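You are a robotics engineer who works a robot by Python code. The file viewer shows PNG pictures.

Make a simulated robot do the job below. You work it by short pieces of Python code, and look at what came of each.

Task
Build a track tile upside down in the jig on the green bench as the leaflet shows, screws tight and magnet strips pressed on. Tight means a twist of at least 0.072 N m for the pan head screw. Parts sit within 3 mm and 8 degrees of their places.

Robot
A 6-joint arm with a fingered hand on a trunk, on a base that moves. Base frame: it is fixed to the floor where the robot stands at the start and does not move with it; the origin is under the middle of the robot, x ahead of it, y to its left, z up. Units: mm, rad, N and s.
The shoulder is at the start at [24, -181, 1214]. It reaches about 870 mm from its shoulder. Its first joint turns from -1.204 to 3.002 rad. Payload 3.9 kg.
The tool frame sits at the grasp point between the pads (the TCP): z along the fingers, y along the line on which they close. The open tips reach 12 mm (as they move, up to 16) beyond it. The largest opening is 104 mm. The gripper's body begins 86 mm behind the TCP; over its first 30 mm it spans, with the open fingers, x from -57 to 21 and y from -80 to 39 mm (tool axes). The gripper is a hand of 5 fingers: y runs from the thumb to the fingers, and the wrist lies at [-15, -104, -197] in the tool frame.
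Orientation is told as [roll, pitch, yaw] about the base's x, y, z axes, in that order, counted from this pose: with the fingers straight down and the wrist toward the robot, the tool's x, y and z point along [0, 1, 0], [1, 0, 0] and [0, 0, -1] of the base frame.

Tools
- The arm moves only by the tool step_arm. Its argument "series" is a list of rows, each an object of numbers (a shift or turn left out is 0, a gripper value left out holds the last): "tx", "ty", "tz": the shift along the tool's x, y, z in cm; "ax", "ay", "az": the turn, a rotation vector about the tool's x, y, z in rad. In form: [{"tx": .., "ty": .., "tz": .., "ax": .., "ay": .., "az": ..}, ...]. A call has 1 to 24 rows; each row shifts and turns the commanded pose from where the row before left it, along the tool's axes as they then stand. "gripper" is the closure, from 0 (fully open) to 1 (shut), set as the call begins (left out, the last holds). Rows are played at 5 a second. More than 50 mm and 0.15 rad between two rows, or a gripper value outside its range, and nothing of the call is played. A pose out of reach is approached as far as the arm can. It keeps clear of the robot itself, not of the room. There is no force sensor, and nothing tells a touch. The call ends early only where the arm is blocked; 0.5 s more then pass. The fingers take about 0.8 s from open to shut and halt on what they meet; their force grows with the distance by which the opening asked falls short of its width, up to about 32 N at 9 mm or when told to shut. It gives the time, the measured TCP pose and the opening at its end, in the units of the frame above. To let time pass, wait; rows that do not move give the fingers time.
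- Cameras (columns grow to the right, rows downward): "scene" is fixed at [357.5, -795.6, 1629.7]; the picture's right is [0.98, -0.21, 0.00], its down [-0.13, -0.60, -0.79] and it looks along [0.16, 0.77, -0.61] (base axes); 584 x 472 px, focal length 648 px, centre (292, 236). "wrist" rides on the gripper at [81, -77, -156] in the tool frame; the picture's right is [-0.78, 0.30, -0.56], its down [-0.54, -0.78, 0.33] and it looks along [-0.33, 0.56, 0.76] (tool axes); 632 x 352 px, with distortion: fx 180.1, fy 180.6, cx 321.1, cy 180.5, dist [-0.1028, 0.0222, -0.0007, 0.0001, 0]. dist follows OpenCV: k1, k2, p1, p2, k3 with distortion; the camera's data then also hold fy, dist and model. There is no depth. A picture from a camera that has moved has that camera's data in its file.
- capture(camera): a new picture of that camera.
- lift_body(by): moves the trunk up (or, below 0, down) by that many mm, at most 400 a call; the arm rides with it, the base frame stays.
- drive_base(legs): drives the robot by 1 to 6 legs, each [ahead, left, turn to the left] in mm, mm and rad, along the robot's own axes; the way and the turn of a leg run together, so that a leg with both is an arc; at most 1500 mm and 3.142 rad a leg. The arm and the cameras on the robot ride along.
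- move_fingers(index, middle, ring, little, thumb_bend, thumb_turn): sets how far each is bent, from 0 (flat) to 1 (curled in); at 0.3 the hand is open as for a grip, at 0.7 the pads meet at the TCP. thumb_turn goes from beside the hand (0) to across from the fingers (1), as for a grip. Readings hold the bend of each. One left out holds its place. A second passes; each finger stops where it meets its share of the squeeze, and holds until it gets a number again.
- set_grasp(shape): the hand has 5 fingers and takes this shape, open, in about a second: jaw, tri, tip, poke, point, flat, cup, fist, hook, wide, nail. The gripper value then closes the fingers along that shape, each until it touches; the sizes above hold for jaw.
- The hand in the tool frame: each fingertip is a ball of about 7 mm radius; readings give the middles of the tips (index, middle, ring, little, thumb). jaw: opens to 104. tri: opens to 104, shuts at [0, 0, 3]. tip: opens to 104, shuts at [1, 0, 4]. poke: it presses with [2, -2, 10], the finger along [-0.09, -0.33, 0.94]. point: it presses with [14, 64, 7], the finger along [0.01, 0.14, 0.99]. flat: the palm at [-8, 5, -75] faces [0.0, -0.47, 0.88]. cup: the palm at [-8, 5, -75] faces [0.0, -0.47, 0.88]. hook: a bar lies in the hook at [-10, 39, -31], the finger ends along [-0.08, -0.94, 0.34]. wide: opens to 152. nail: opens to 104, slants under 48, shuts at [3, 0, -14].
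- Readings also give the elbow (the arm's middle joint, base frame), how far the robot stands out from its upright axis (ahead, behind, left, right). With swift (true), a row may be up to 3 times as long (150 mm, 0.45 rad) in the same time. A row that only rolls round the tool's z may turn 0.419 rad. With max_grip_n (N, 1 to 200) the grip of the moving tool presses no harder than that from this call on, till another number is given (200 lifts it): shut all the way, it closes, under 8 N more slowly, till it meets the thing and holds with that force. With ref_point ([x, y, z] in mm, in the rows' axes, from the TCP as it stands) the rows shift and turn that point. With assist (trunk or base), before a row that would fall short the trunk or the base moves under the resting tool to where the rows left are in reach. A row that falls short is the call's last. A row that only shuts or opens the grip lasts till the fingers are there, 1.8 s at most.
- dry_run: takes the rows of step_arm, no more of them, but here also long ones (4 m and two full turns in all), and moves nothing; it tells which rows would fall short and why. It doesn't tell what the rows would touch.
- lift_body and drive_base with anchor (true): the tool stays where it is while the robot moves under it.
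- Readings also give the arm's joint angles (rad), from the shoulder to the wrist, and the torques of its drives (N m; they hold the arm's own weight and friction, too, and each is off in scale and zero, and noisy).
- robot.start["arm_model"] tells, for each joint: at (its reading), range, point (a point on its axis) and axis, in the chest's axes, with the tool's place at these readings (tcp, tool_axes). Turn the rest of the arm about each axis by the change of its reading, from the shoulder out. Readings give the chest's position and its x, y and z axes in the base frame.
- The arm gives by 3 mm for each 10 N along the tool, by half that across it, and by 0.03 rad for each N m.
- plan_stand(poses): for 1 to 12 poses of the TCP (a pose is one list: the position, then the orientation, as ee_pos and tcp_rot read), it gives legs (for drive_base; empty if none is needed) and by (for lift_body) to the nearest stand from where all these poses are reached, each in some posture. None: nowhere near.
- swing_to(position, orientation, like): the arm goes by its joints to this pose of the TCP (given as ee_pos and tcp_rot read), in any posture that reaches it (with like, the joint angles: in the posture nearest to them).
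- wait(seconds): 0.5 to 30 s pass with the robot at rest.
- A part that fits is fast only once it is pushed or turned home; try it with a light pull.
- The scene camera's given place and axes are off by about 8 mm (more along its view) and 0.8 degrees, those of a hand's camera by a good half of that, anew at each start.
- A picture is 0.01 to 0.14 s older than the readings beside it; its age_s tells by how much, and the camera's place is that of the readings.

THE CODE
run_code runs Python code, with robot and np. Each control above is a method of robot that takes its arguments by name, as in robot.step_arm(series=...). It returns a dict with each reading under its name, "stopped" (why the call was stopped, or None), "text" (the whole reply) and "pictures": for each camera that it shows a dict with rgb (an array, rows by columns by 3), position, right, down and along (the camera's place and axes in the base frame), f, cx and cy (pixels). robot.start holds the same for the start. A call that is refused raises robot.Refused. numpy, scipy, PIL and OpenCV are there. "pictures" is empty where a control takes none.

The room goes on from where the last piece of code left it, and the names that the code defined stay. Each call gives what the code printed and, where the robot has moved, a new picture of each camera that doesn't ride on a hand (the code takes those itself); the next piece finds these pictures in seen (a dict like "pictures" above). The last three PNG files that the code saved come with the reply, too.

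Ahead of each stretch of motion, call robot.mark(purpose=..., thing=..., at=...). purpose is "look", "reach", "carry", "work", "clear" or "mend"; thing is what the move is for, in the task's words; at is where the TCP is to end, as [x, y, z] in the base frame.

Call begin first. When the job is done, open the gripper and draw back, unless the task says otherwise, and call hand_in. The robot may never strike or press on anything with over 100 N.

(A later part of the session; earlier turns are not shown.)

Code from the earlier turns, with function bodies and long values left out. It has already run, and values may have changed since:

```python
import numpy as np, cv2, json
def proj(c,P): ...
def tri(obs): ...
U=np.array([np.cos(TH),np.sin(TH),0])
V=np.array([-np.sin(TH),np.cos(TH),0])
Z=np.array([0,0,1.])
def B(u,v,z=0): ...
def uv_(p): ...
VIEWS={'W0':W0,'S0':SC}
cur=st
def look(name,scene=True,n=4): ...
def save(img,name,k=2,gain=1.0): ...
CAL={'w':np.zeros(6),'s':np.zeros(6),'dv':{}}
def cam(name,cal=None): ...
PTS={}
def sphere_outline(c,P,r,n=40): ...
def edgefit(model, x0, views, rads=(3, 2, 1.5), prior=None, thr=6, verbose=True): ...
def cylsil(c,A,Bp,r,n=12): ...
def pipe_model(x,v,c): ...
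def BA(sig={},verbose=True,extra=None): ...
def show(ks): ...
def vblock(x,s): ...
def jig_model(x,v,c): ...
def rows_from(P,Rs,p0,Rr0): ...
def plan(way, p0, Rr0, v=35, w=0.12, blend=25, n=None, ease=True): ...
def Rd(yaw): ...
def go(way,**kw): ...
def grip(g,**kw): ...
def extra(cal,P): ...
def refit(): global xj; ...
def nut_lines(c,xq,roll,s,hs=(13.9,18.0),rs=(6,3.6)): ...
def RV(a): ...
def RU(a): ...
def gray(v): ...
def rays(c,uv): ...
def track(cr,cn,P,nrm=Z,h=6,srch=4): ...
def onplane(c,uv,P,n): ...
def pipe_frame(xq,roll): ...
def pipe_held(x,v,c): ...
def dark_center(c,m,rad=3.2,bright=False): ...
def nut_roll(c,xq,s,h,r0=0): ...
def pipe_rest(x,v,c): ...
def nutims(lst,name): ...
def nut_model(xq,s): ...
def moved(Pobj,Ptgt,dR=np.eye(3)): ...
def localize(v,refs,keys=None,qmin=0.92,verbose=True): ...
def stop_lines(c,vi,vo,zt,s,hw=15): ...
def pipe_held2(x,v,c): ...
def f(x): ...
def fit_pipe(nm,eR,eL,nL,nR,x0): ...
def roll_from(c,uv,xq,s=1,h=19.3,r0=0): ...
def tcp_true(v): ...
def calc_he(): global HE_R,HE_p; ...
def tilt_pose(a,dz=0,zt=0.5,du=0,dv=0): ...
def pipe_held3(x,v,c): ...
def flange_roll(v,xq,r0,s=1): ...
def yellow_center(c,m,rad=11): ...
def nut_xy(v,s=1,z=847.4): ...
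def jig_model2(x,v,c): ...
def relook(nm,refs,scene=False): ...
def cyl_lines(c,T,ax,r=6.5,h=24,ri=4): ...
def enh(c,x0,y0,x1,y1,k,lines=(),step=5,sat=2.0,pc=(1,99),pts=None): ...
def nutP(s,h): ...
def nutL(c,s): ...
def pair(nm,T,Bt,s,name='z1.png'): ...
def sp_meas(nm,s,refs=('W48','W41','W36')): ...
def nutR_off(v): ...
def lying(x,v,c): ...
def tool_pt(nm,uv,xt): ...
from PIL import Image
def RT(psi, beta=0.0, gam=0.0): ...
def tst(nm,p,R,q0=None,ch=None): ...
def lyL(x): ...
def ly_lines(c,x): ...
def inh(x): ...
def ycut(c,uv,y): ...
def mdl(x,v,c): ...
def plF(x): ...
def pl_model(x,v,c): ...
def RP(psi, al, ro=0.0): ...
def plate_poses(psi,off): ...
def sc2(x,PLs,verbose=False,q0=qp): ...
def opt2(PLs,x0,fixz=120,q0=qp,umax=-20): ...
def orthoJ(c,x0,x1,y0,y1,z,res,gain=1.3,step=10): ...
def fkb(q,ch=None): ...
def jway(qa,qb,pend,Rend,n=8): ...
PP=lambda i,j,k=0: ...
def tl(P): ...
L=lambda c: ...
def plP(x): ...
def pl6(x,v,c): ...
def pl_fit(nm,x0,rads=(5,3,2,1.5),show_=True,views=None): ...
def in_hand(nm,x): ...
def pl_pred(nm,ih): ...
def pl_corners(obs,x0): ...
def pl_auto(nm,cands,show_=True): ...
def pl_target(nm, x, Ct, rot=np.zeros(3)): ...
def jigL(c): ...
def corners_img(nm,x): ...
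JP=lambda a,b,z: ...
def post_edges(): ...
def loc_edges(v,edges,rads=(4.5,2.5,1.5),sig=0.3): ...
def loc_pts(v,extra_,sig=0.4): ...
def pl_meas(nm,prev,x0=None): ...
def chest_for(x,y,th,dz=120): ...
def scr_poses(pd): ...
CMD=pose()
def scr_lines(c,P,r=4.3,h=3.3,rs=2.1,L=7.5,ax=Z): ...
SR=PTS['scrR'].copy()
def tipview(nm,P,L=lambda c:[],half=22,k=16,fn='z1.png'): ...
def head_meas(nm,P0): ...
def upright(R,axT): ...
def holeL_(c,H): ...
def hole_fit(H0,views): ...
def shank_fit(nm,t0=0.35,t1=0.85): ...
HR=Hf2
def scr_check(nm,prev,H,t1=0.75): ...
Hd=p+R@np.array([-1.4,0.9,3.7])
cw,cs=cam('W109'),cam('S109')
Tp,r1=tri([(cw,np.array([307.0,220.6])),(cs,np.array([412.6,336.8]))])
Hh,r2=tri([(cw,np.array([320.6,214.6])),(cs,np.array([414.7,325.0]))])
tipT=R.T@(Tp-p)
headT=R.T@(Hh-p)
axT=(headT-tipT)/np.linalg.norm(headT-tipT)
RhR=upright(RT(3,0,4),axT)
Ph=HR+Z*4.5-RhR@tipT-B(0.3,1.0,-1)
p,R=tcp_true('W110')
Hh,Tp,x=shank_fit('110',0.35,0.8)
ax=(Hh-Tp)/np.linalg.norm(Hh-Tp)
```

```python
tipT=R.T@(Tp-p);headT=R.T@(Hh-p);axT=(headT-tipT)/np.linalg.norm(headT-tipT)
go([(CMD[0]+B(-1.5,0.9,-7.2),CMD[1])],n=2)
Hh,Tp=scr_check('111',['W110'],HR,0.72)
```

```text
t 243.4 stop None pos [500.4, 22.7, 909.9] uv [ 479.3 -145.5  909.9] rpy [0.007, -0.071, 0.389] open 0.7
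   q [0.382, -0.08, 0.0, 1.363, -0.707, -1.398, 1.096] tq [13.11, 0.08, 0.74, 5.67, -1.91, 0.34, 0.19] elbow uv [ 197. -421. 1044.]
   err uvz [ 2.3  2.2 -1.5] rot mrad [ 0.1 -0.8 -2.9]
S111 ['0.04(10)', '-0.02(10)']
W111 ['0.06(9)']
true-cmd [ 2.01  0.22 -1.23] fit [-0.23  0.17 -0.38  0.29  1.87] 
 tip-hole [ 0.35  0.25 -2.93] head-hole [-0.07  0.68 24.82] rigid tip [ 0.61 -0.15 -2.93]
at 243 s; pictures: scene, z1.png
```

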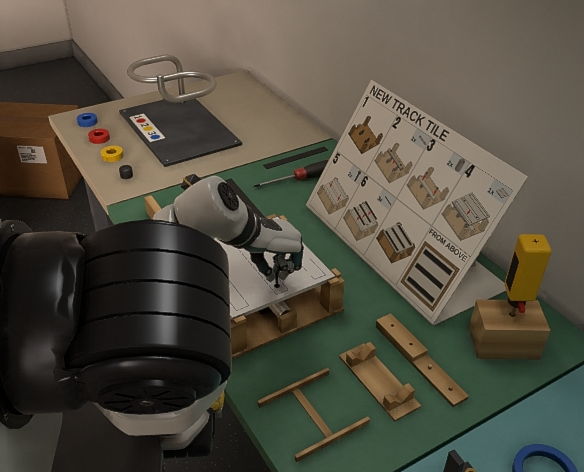

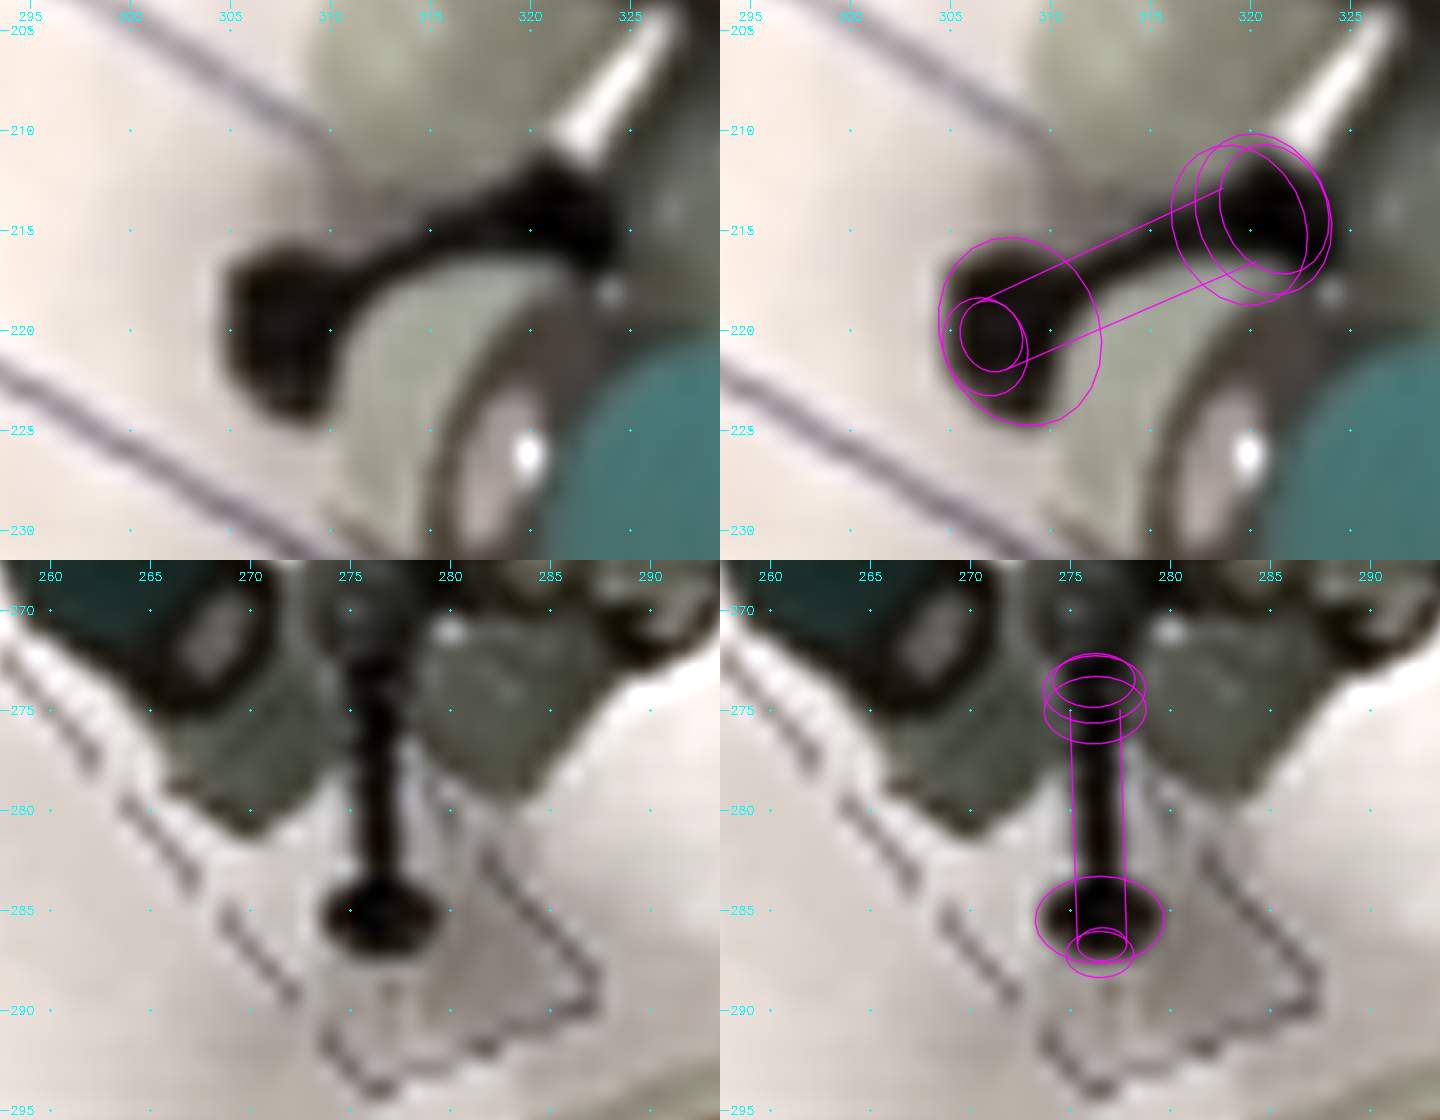

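```python
go([(CMD[0]+B(-0.2,-0.15,-4.2),CMD[1])],n=2)
look('112',n=6);localize('W112',['W111','W110'],verbose=False);p,R=tcp_true('W112');print('rigid head',uv_(p+R@headT-HR),'tip',uv_(p+R@tipT-HR))
d=np.abs(VIEWS['W112']['rgb'][208:222,316:328]-VIEWS['W111']['rgb'][208:222,316:328]).mean();print('change at head',d)
tipview('112',HR+Z*8,lambda c:scr_lines(c,p+R@(headT+axT*1.8),L=26.5,ax=R@axT)+holeL_(c,HR),half=18,k=20)
```

```text
t 244.0 stop None pos [499.7, 20.4, 905.2] uv [ 477.9 -147.4  905.2] rpy [0.007, -0.071, 0.389] open 0.7
   q [0.375, -0.084, 0.0, 1.354, -0.712, -1.388, 1.107] tq [13.79, -0.51, 0.84, 5.4, -2.0, 0.38, 0.19] elbow uv [ 190. -420. 1041.]
   err uvz [ 1.1  0.4 -2. ] rot mrad [ 0.1 -0.8 -2.9]
rigid head [-1.53 -0.3  19.8 ] tip [-1.05 -0.92 -7.95]
change at head 2.5367063492063493
at 244 s; pictures: scene, z1.png
```

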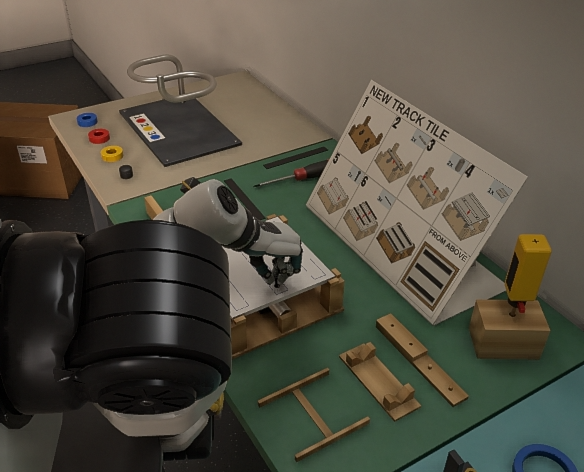

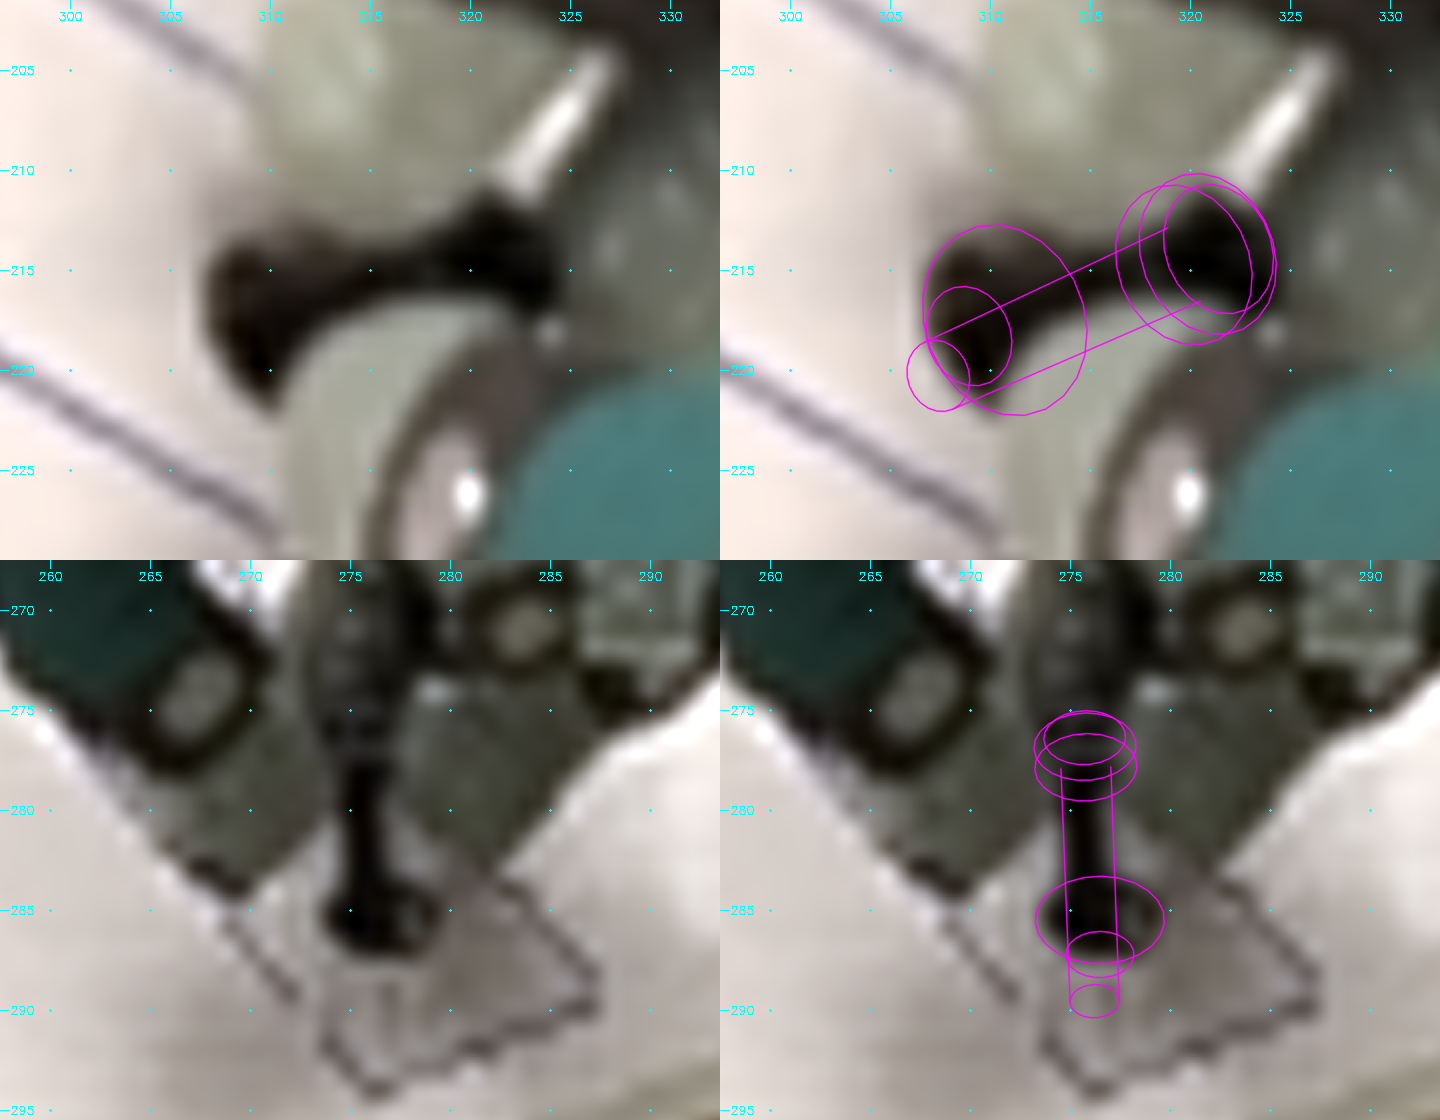

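```python
go([(CMD[0]+B(1.2,0.4,-11.6),CMD[1])],v=5)
look('113',n=4,scene=False);localize('W113',['W112','W110'],verbose=False);p,R=tcp_true('W113');e=uv_(p+R@headT-HR);print('rigid head',e,'tip',uv_(p+R@tipT-HR))
if np.hypot(e[0],e[1])>0.9: go([(CMD[0]-B(e[0],e[1],0)*0.8,CMD[1])],n=1)
robot.mark(purpose='clear',thing='second screw',at=[float(x) for x in CMD[0]+Z*35])
grip(0.82,n=3)
look('114',n=8);localize('W114',['W113','W110'],verbose=False)
tipview('114',HR,lambda c:scr_lines(c,HR+Z*3,L=0.1)+holeL_(c,HR)[:1],half=14,k=25)
```

```text
t 245.2 stop None pos [499.6, 21.6, 895.1] uv [ 478.2 -146.2  895.1] rpy [0.007, -0.071, 0.389] open 0.7
   q [0.377, -0.079, 0.0, 1.318, -0.712, -1.36, 1.129] tq [13.02, 0.23, 0.9, 5.33, -1.85, 0.37, 0.19] elbow uv [ 193. -424. 1043.]
   err uvz [ 0.2  1.2 -0.5] rot mrad [ 0.1 -0.8 -2.9]
rigid head [-0.07  1.66 10.06] tip [  0.4    1.06 -17.69]
t 245.8 stop None pos [500.4, 20.1, 894.9] uv [ 478.5 -147.9  894.9] rpy [0.007, -0.071, 0.389] open 0.7
   q [0.372, -0.077, 0.0, 1.326, -0.71, -1.36, 1.127] tq [12.96, 0.7, 0.84, 5.73, -1.83, 0.27, 0.14] elbow uv [ 195. -423. 1045.]
   err uvz [ 0.4  0.8 -0.7] rot mrad [ 0.1 -0.8 -2.9]
t 247.4 stop None pos [500.5, 20.3, 895.1] uv [ 478.6 -147.8  895.1] rpy [0.007, -0.071, 0.389] open 17.0
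   q [0.372, -0.077, 0.0, 1.326, -0.71, -1.361, 1.127] tq [13.22, 0.13, 0.98, 5.78, -1.88, 0.27, 0.17] elbow uv [ 195. -423. 1045.]
   tips [[9.5, 17.4, 4.3], [-9.1, 15.9, 3.8], [-24.9, -6.9, -55.8], [-37.5, -8.3, -62.2], [-0.4, -18.4, 2.6]] [0.62, 0.63, 0.95, 0.96, 0.63, 1.0]
at 247 s; pictures: scene, z1.png
```

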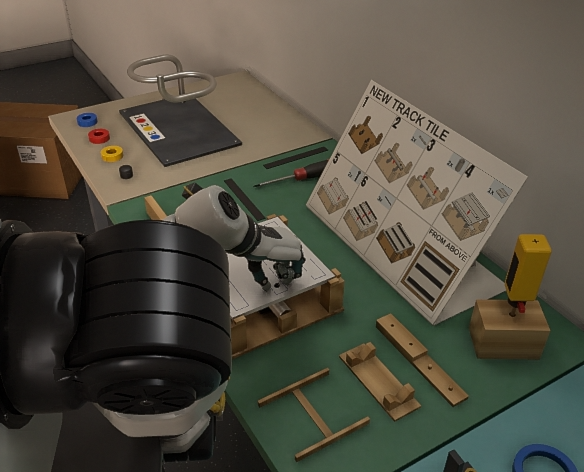

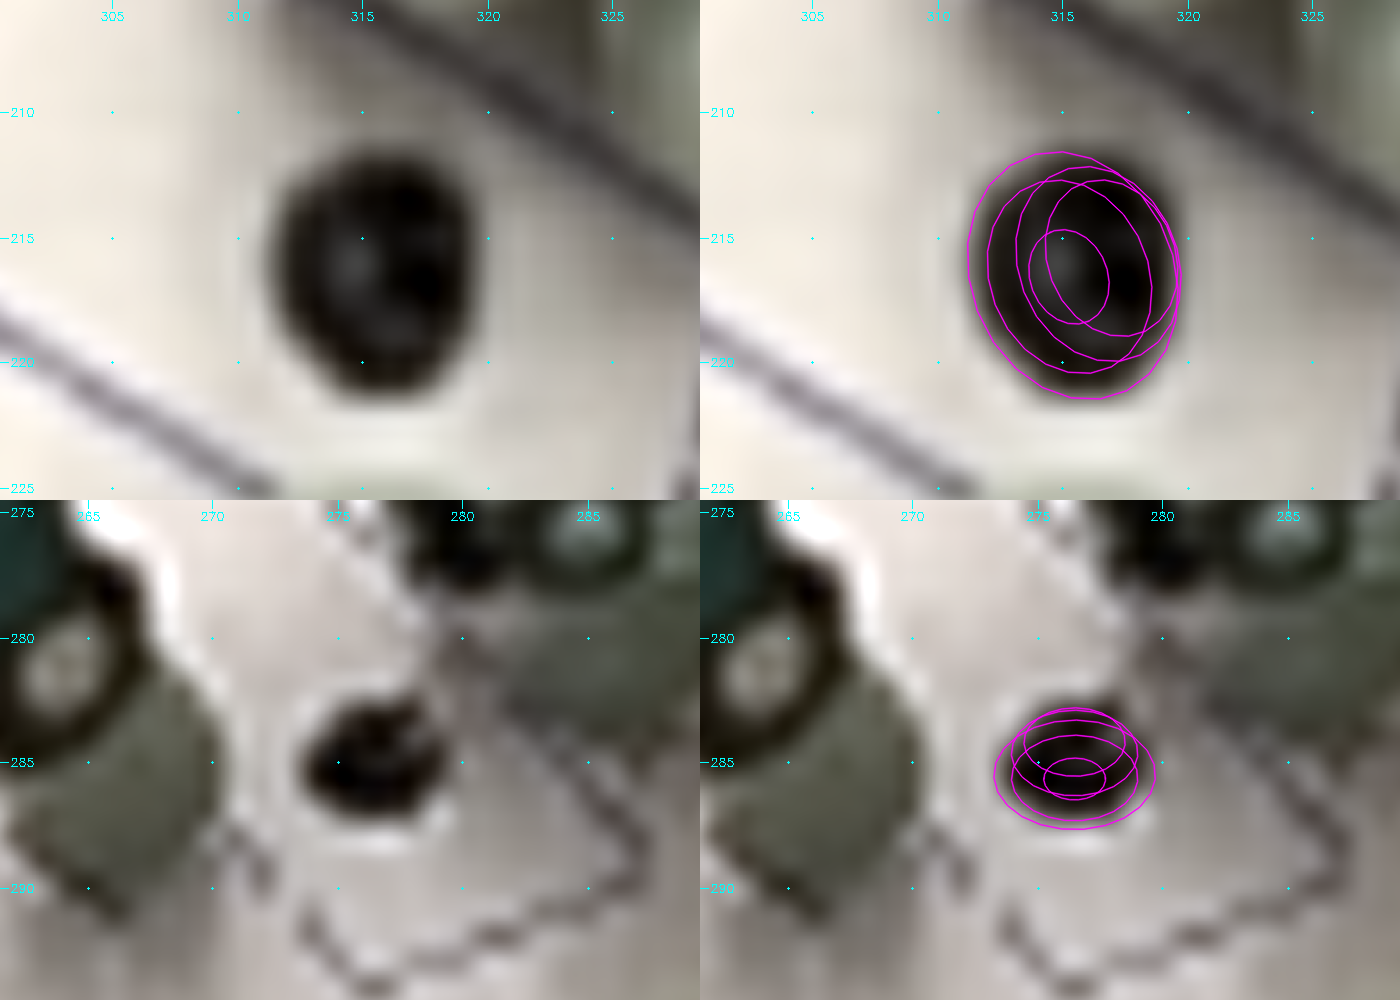

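```python
def drvF(x):
    # x: u,v at z=970, tilt u, tilt v, yaw(bench), a, b, ztop, zbot
    ax=Z+U*x[2]+V*x[3];ax/=np.linalg.norm(ax);e1=U*np.cos(x[4])+V*np.sin(x[4]);e1-=ax*(e1@ax);e1/=np.linalg.norm(e1);return B(x[0],x[1],970),np.c_[e1,np.cross(ax,e1),ax]
def box_sil(c,O,Rd_,a,b,z0,z1,rc=4.0,n=14):
    cs_=[O+Rd_@np.array([i*(a-rc),j*(b-rc),0]) for i in(-1,1) for j in(-1,1)];ax=Rd_[:,2]
    w=c['position']-O;w-=ax*(w@ax);e=np.cross(ax,w/np.linalg.norm(w));L=[]
    for s in (0,1):
        cand=[cylsil(c,k+ax*z0,k+ax*z1,rc,n)[s] for k in cs_]
        ang=[((k[0]-c['position'])@e)/np.abs((k[0]-c['position'])@w) for k in cand]
        L.append(cand[int(np.argmax(ang)) if s==0 else int(np.argmin(ang))])
    return L
def drv_model(x,v,c):
    O,Rd_=drvF(x);z1={'W54':-5,'W63':-15}.get(v,45)
    return box_sil(c,O,Rd_,x[5],x[6],-40,z1)
xd=edgefit(drv_model,[789.4,-392.5,-0.014,-0.013,-0.54,18,18],['W54','W63','W58','S88','W66','W83','W88','W74'],rads=(4,2.5,1.5),thr=6,prior=[3,3,.03,.03,.2,3,3])
print(xd.round(3))
O,Rd_=drvF(xd)
def drv_lines(c,O,Rd_,a=18,b=18,zt=57,zb=-52,tip=None):
    P=lambda i,j,z:O+Rd_@np.array([i*a,j*b,z]);L=[np.array([P(i,j,z) for i,j in[(-1,-1),(1,-1),(1,1),(-1,1),(-1,-1)]]) for z in(zt,zb)]
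    return [proj(c,k) for k in L+box_sil(c,O,Rd_,a,b,zb,zt)+cylsil(c,O+Rd_[:,2]*-78,O+Rd_[:,2]*(tip or -99),3.1)]
ims=[]
for v in ('W58','S88','W66','W74'):
    c=cam(v);m=proj(c,O-Z*15)[0].round().astype(int);m=np.clip(m,[80,80],[c['rgb'].shape[1]-80,c['rgb'].shape[0]-80])
    ims.append(enh(c,m[0]-80,m[1]-80,m[0]+80,m[1]+80,4.5,drv_lines(c,O,Rd_,xd[5],xd[6]),sat=1.0,step=20))
Image.fromarray(np.concatenate([np.concatenate(ims[:2],1),np.concatenate(ims[2:],1)],0)).save('z1.png')
```

```text
W54 ['-1.32(11)', '-0.20(11)']
W63 ['nan(0)', '0.13(9)']
W58 ['-0.01(10)', '0.14(14)']
S88 ['-0.02(14)', '-0.50(14)']
W66 ['0.44(10)', '1.34(5)']
W83 ['0.55(12)', '-0.21(10)']
W88 ['0.62(12)', '0.00(10)']
W74 ['0.04(10)', '0.26(14)']
[ 792.45 -391.13    0.01   -0.     -0.37   23.88   13.41]
at 247 s; pictures: z1.png
```

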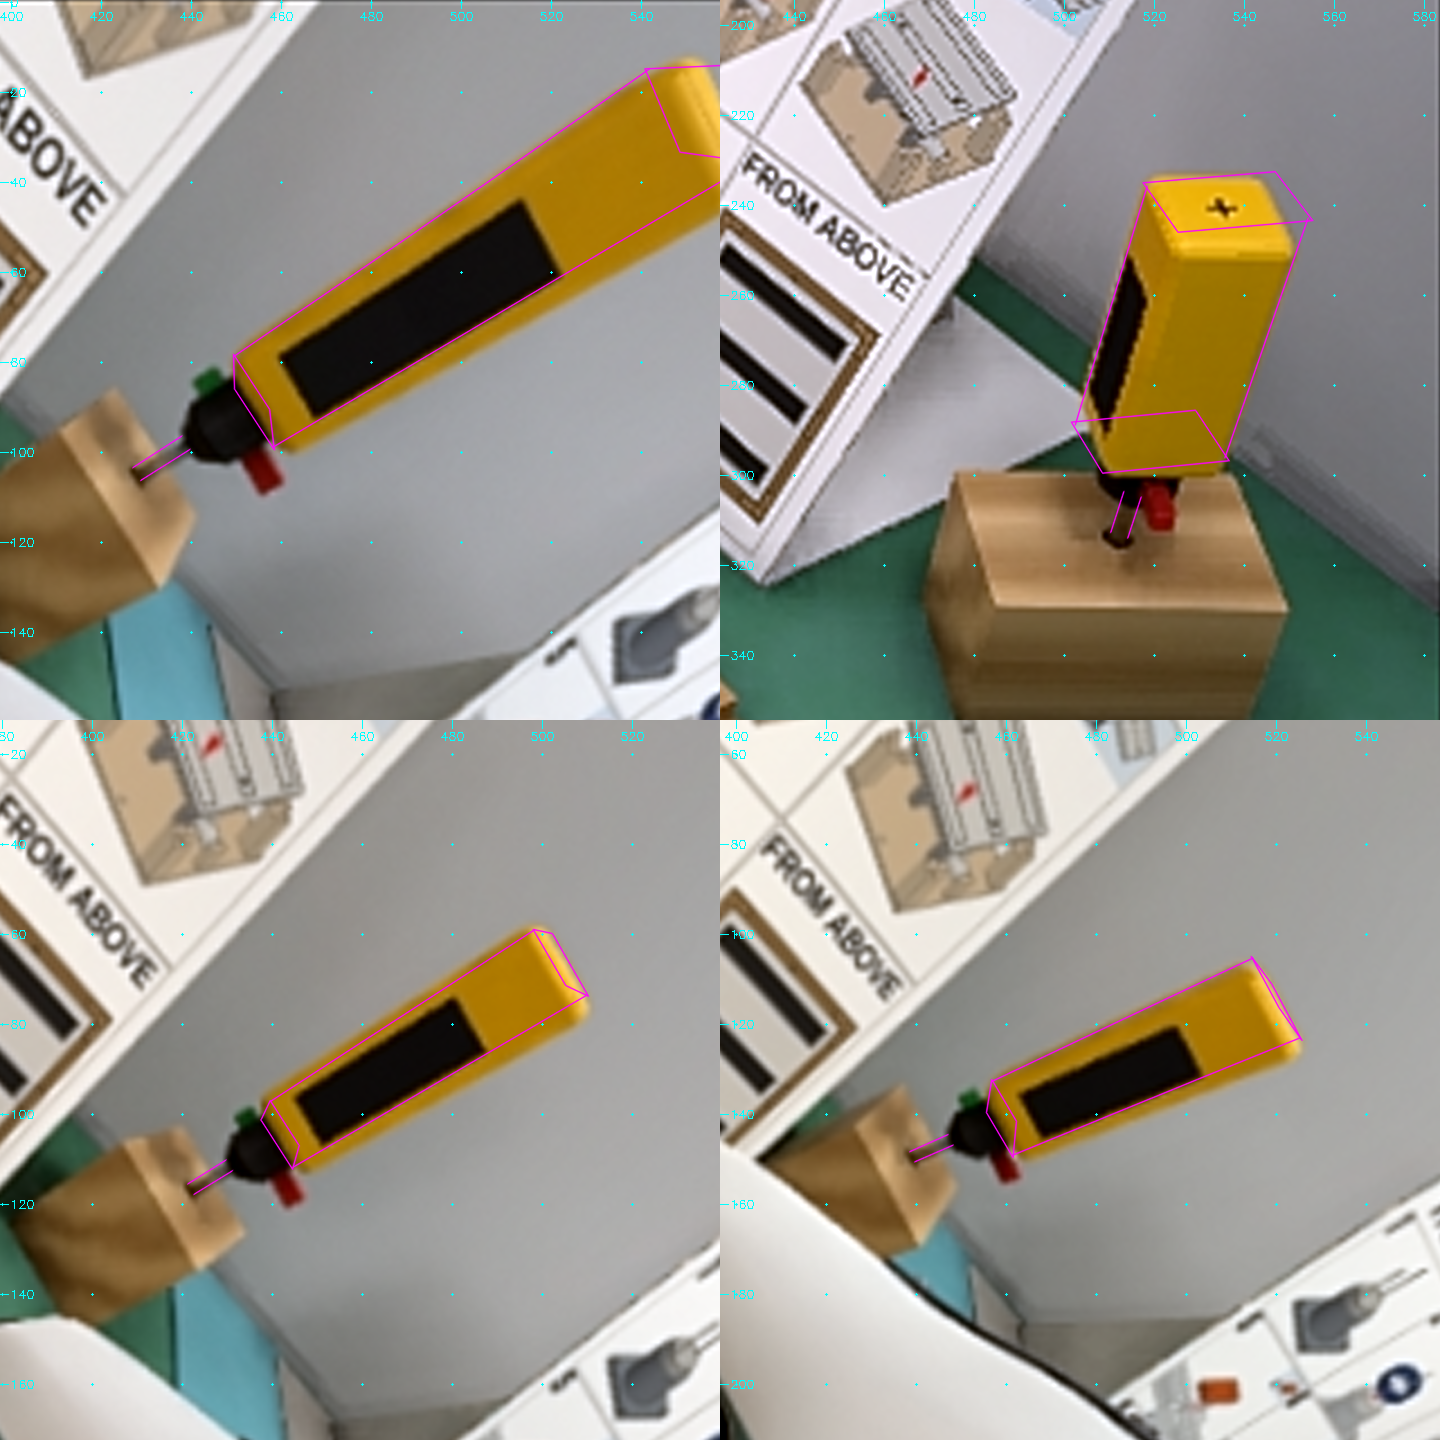

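```python
def yellow_hull(v,P,half=110,up=4):
    c=cam(v);a=np.asarray(c['rgb'],np.float32);A=cv2.resize(a,None,fx=up,fy=up,interpolation=cv2.INTER_CUBIC)
    y=(A[...,0]-A[...,2])/(A[...,0]+15);m=((y>0.62)&(A[...,0]>70)&(A[...,1]>0.58*A[...,0])).astype(np.uint8)
    m=cv2.morphologyEx(m,cv2.MORPH_OPEN,np.ones((3,3)));n,lab,stt,cen=cv2.connectedComponentsWithStats(m);px=(proj(c,P)[0]+0.5)*up-0.5
    k=min([i for i in range(1,n) if stt[i,4]>600],key=lambda i:np.linalg.norm(cen[i]-px))
    h=cv2.convexHull(cv2.findNonZero((lab==k).astype(np.uint8)));M=np.zeros(m.shape,np.uint8);cv2.fillConvexPoly(M,h,200)
    M=cv2.resize(M.astype(np.float32),a.shape[1::-1],interpolation=cv2.INTER_AREA)
    VIEWS[v+'y']=dict(VIEWS[v]);VIEWS[v+'y']['rgb']=np.repeat(M[...,None],3,2)
    if v in CAL['dv']: CAL['dv'][v+'y']=CAL['dv'][v]
    return v+'y'
vs=[yellow_hull(v,B(789,-392,975)) for v in ['W54','W58','S88','W66','W83','W88','W74']]
def drv_model(x,v,c):
    O,Rd_=drvF(x);z1={'W54y':-5}.get(v,45)
    return box_sil(c,O,Rd_,x[5],x[6],-42,z1)
xd=edgefit(drv_model,[789.4,-392.5,-0.014,-0.013,-0.54,18,18],vs,rads=(4,2.5,1.5),thr=20,prior=[3,3,.03,.03,.2,2,2])
print([round(float(k),3) for k in xd])
O,Rd_=drvF(xd)
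ims=[]
for v in ('W58','S88','W66','W54'):
    c=cam(v);m=proj(c,O-Z*15)[0].round().astype(int);m=np.clip(m,[80,80],[c['rgb'].shape[1]-80,c['rgb'].shape[0]-80])
    ims.append(enh(c,m[0]-80,m[1]-80,m[0]+80,m[1]+80,4.5,drv_lines(c,O,Rd_,xd[5],xd[6]),sat=1.0,step=20))
Image.fromarray(np.concatenate([np.concatenate(ims[:2],1),np.concatenate(ims[2:],1)],0)).save('z1.png')
```

```text
W54y ['nan(0)', '-1.10(11)']
W58y ['-0.37(14)', '0.37(14)']
S88y ['-0.02(14)', '-0.31(10)']
W66y ['-0.12(14)', '0.60(14)']
W83y ['0.25(14)', '0.00(14)']
W88y ['0.44(14)', '0.07(14)']
W74y ['0.16(14)', '-0.08(14)']
[789.449, -393.344, -0.005, 0.003, -0.528, 19.346, 19.099]
at 247 s; pictures: z1.png
```

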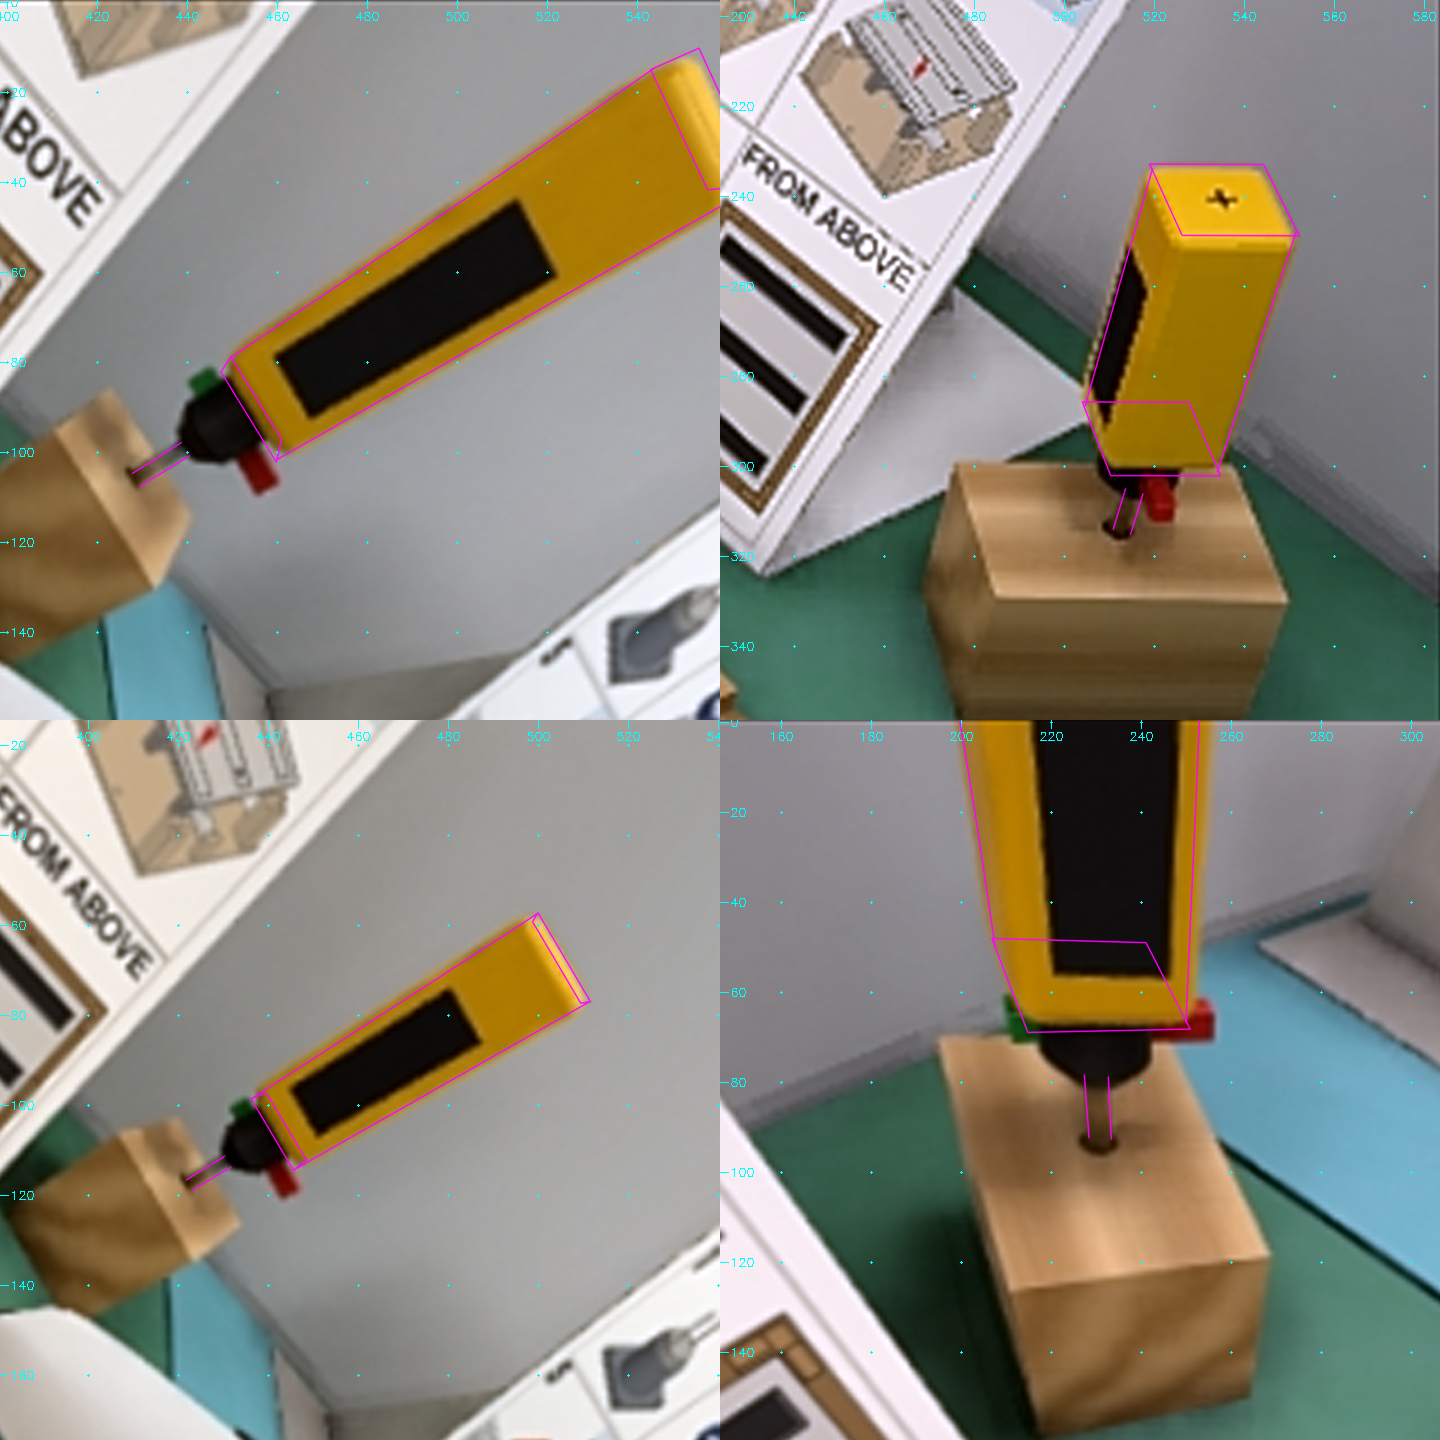

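```python
Rdv=RT(-30.3,5,0)
Dtop=B(788.8,-393.3,1027);midD=np.array([-0.6,0,3.2])
Pg=Dtop-Z*36.5+B(0.3,0.3,0)-Rdv@midD
robot.mark(purpose='reach',thing='power driver',at=[float(x) for x in Pg])
go([(CMD[0]+Z*40,CMD[1]),(B(620,-275,1030),RT(-14,3,2)),(Pg+B(-25,12,76),Rdv),(Pg+Z*48,Rdv)],v=42,blend=25,gripper=0.42,max_grip_n=20)
look('115',n=6);localize('W115',['W89','W109','W63'])
p,R=tcp_true('W115');print('true-cmd',uv_(p-CMD[0]),cur['fingertips']);tp=p+np.array(cur['fingertips'])@R.T
save(VIEWS['W115'],'w.png',2,1.1)
tipview('115',Dtop,lambda c:drv_lines(c,O,Rd_,19,19)+[sphere_outline(c,t,7) for t in tp[[0,1,4]]],half=50,k=7)
```

```text
t 250.7 stop None pos [875.7, -105.2, 1040.1] uv [ 790.5 -391.2 1040.1] rpy [-0.089, -0.001, -0.193] open 59.9
   q [0.778, 0.689, 0.0, 0.873, -0.157, -1.58, 1.138] tq [13.78, 14.21, 0.82, 5.06, -1.98, 0.28, 0.2] elbow uv [ 427. -479. 1177.]
   err uvz [ 0.9  1.  -1.5] rot mrad [-2.   0.  -4.2]
loc W115 12 ['blkFL', 'rkBL'] rms 0.16 dv [ 0.66 -0.21  0.4 ] [-1.87 -2.05 -0.92]
true-cmd [ 1.41  0.72 -0.38] [[8.8, 37.3, 4.4], [-8.3, 36.5, 4.3], [-24.9, -6.9, -55.8], [-37.5, -8.3, -62.2], [0.4, -38.3, 2.5]]
at 251 s; pictures: scene, w.png, z1.png
```

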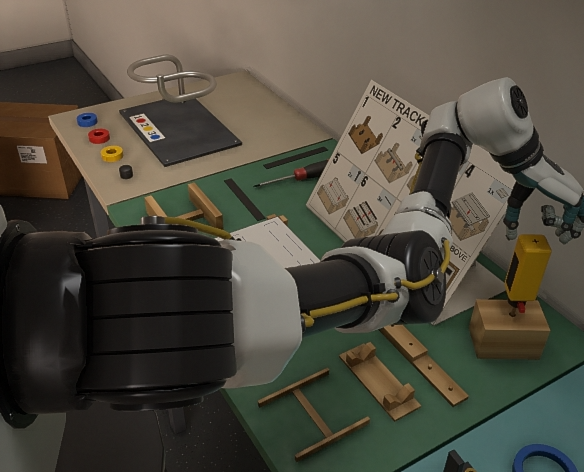

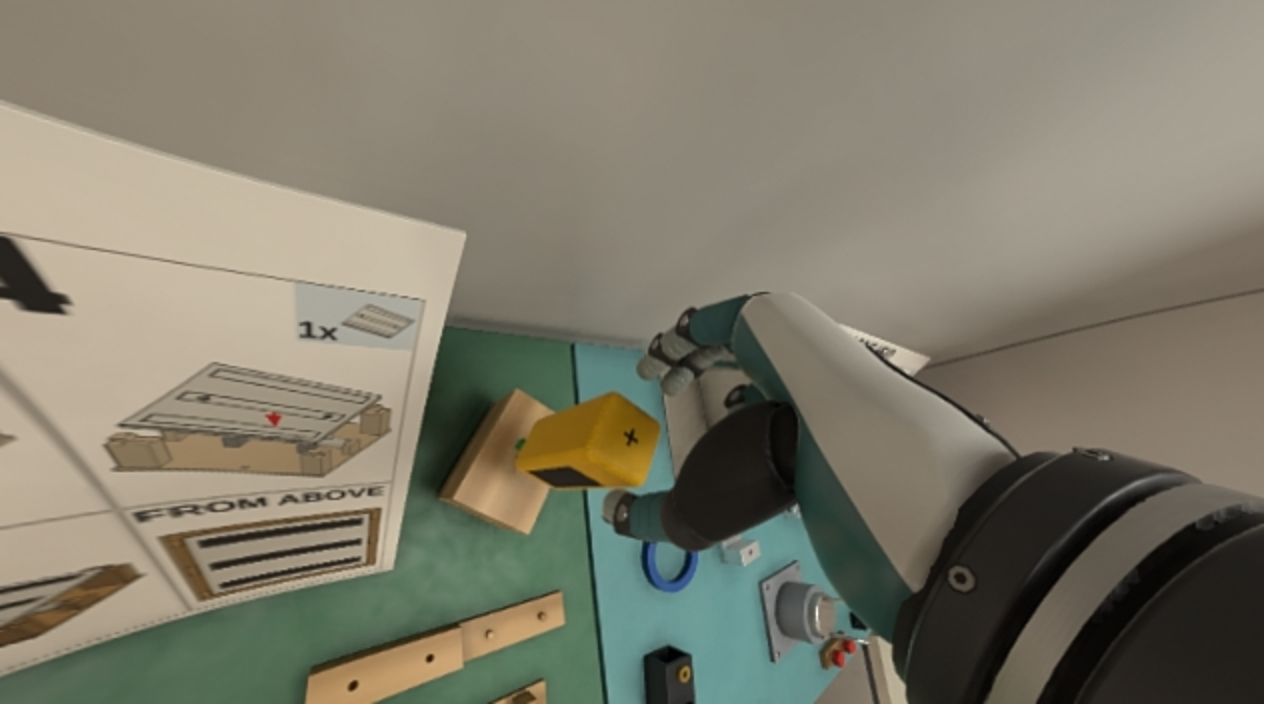

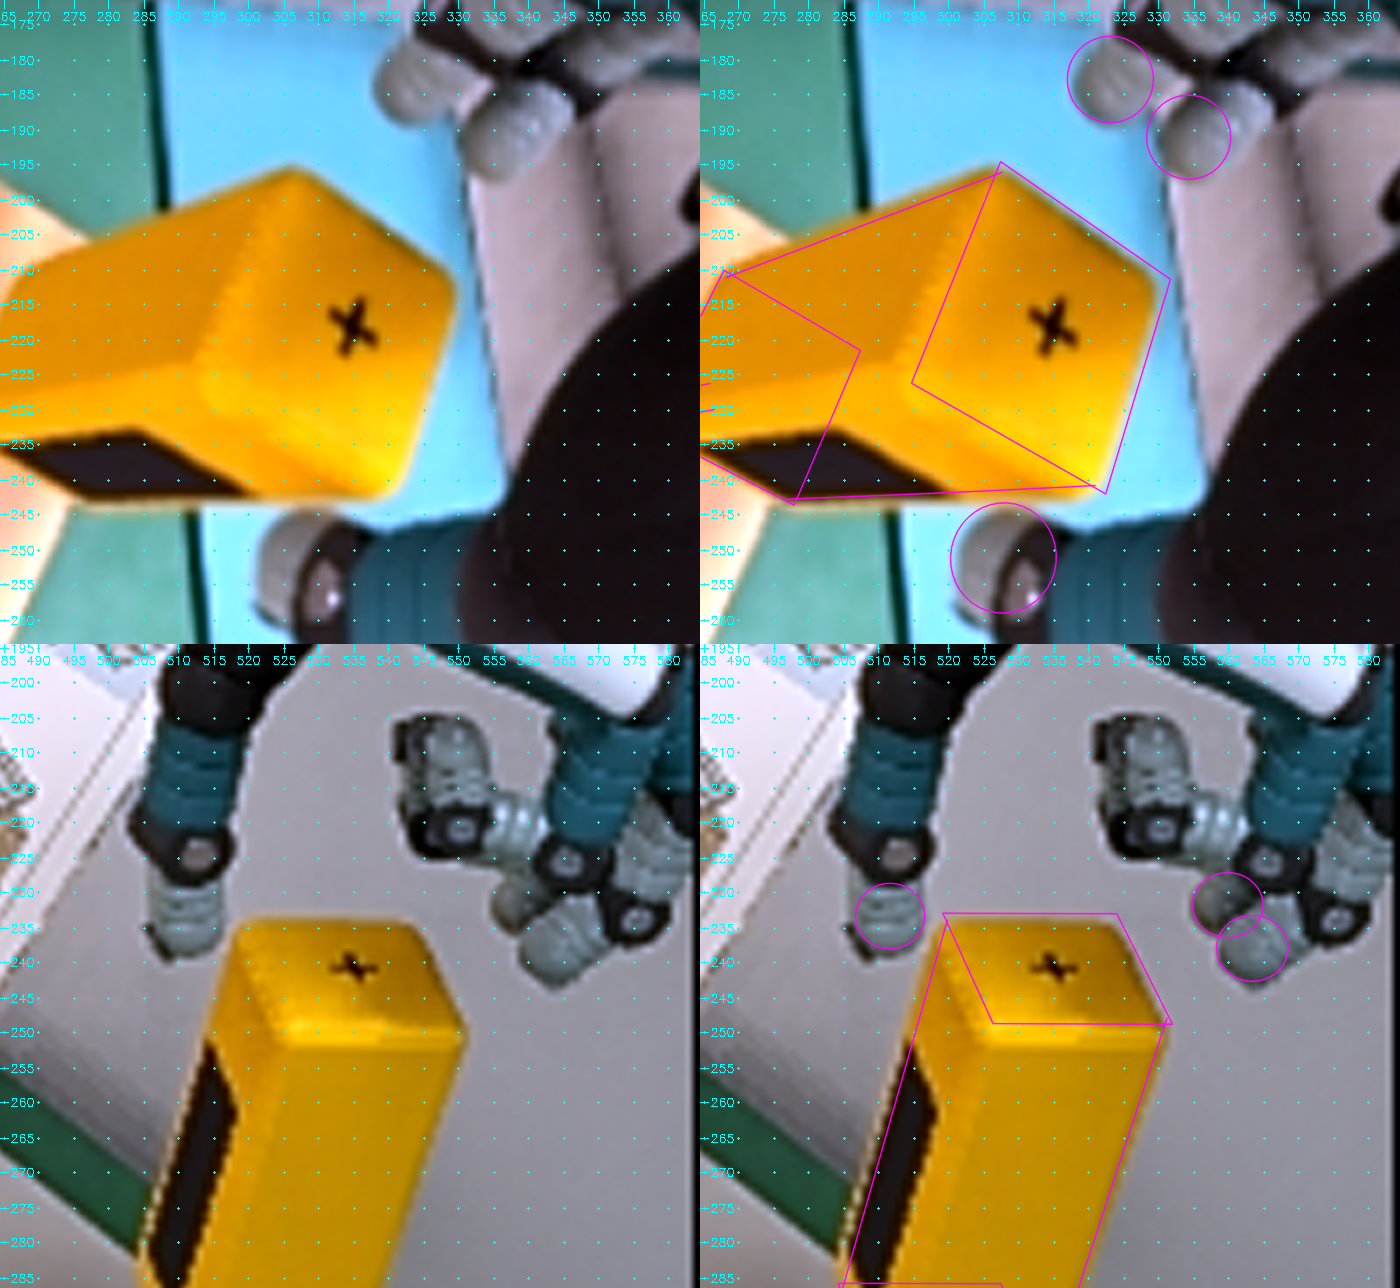

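```python
Xp,r=tri([(cam('W115'),np.array([314.8,218.1])),(cam('S115'),np.array([534.9,240.7]))]);print(uv_(Xp),r)
Gd=Xp+(PTS['hole']-Xp)*(36.5/156);Pg=Gd-Rdv@midD
go([(Pg-B(1.0,0.6,-0.5),Rdv)],v=14)
look('116',n=6);localize('W116',['W115'])
p,R=tcp_true('W116');print('true-cmd',uv_(p-CMD[0]),'grip pt in tool',R.T@(Gd-p),'top',R.T@(Xp-p));tp=p+np.array(cur['fingertips'])@R.T
tipview('116',Gd,lambda c:drv_lines(c,O,Rd_,19,19)+[sphere_outline(c,t,7) for t in tp[[0,1,4]]],half=50,k=7)
```

```text
[ 789.   -392.95 1027.  ] [array([-0.14,  0.19]), array([ 0.18, -0.05])]
t 252.9 stop None pos [873.9, -106.3, 994.8] uv [ 788.4 -391.6  994.8] rpy [-0.087, -0.003, -0.193] open 59.9
   q [0.733, 0.661, 0.0, 0.801, -0.161, -1.478, 1.194] tq [14.09, 15.93, 0.91, 4.84, -1.83, 0.12, 0.18] elbow uv [ 423. -479. 1165.]
   err uvz [-0.4  0.7  0.7] rot mrad [-1.3 -2.7 -4.2]
loc W116 8 ['blkFL'] rms 0.17 dv [ 0.62 -0.04 -1.14] [-3.5  -0.42 -1.69]
true-cmd [ 0.32 -0.11 -0.81] grip pt in tool [0.33 0.22 2.8 ] top [ -3.48   0.18 -33.52]
at 253 s; pictures: scene, z1.png
```

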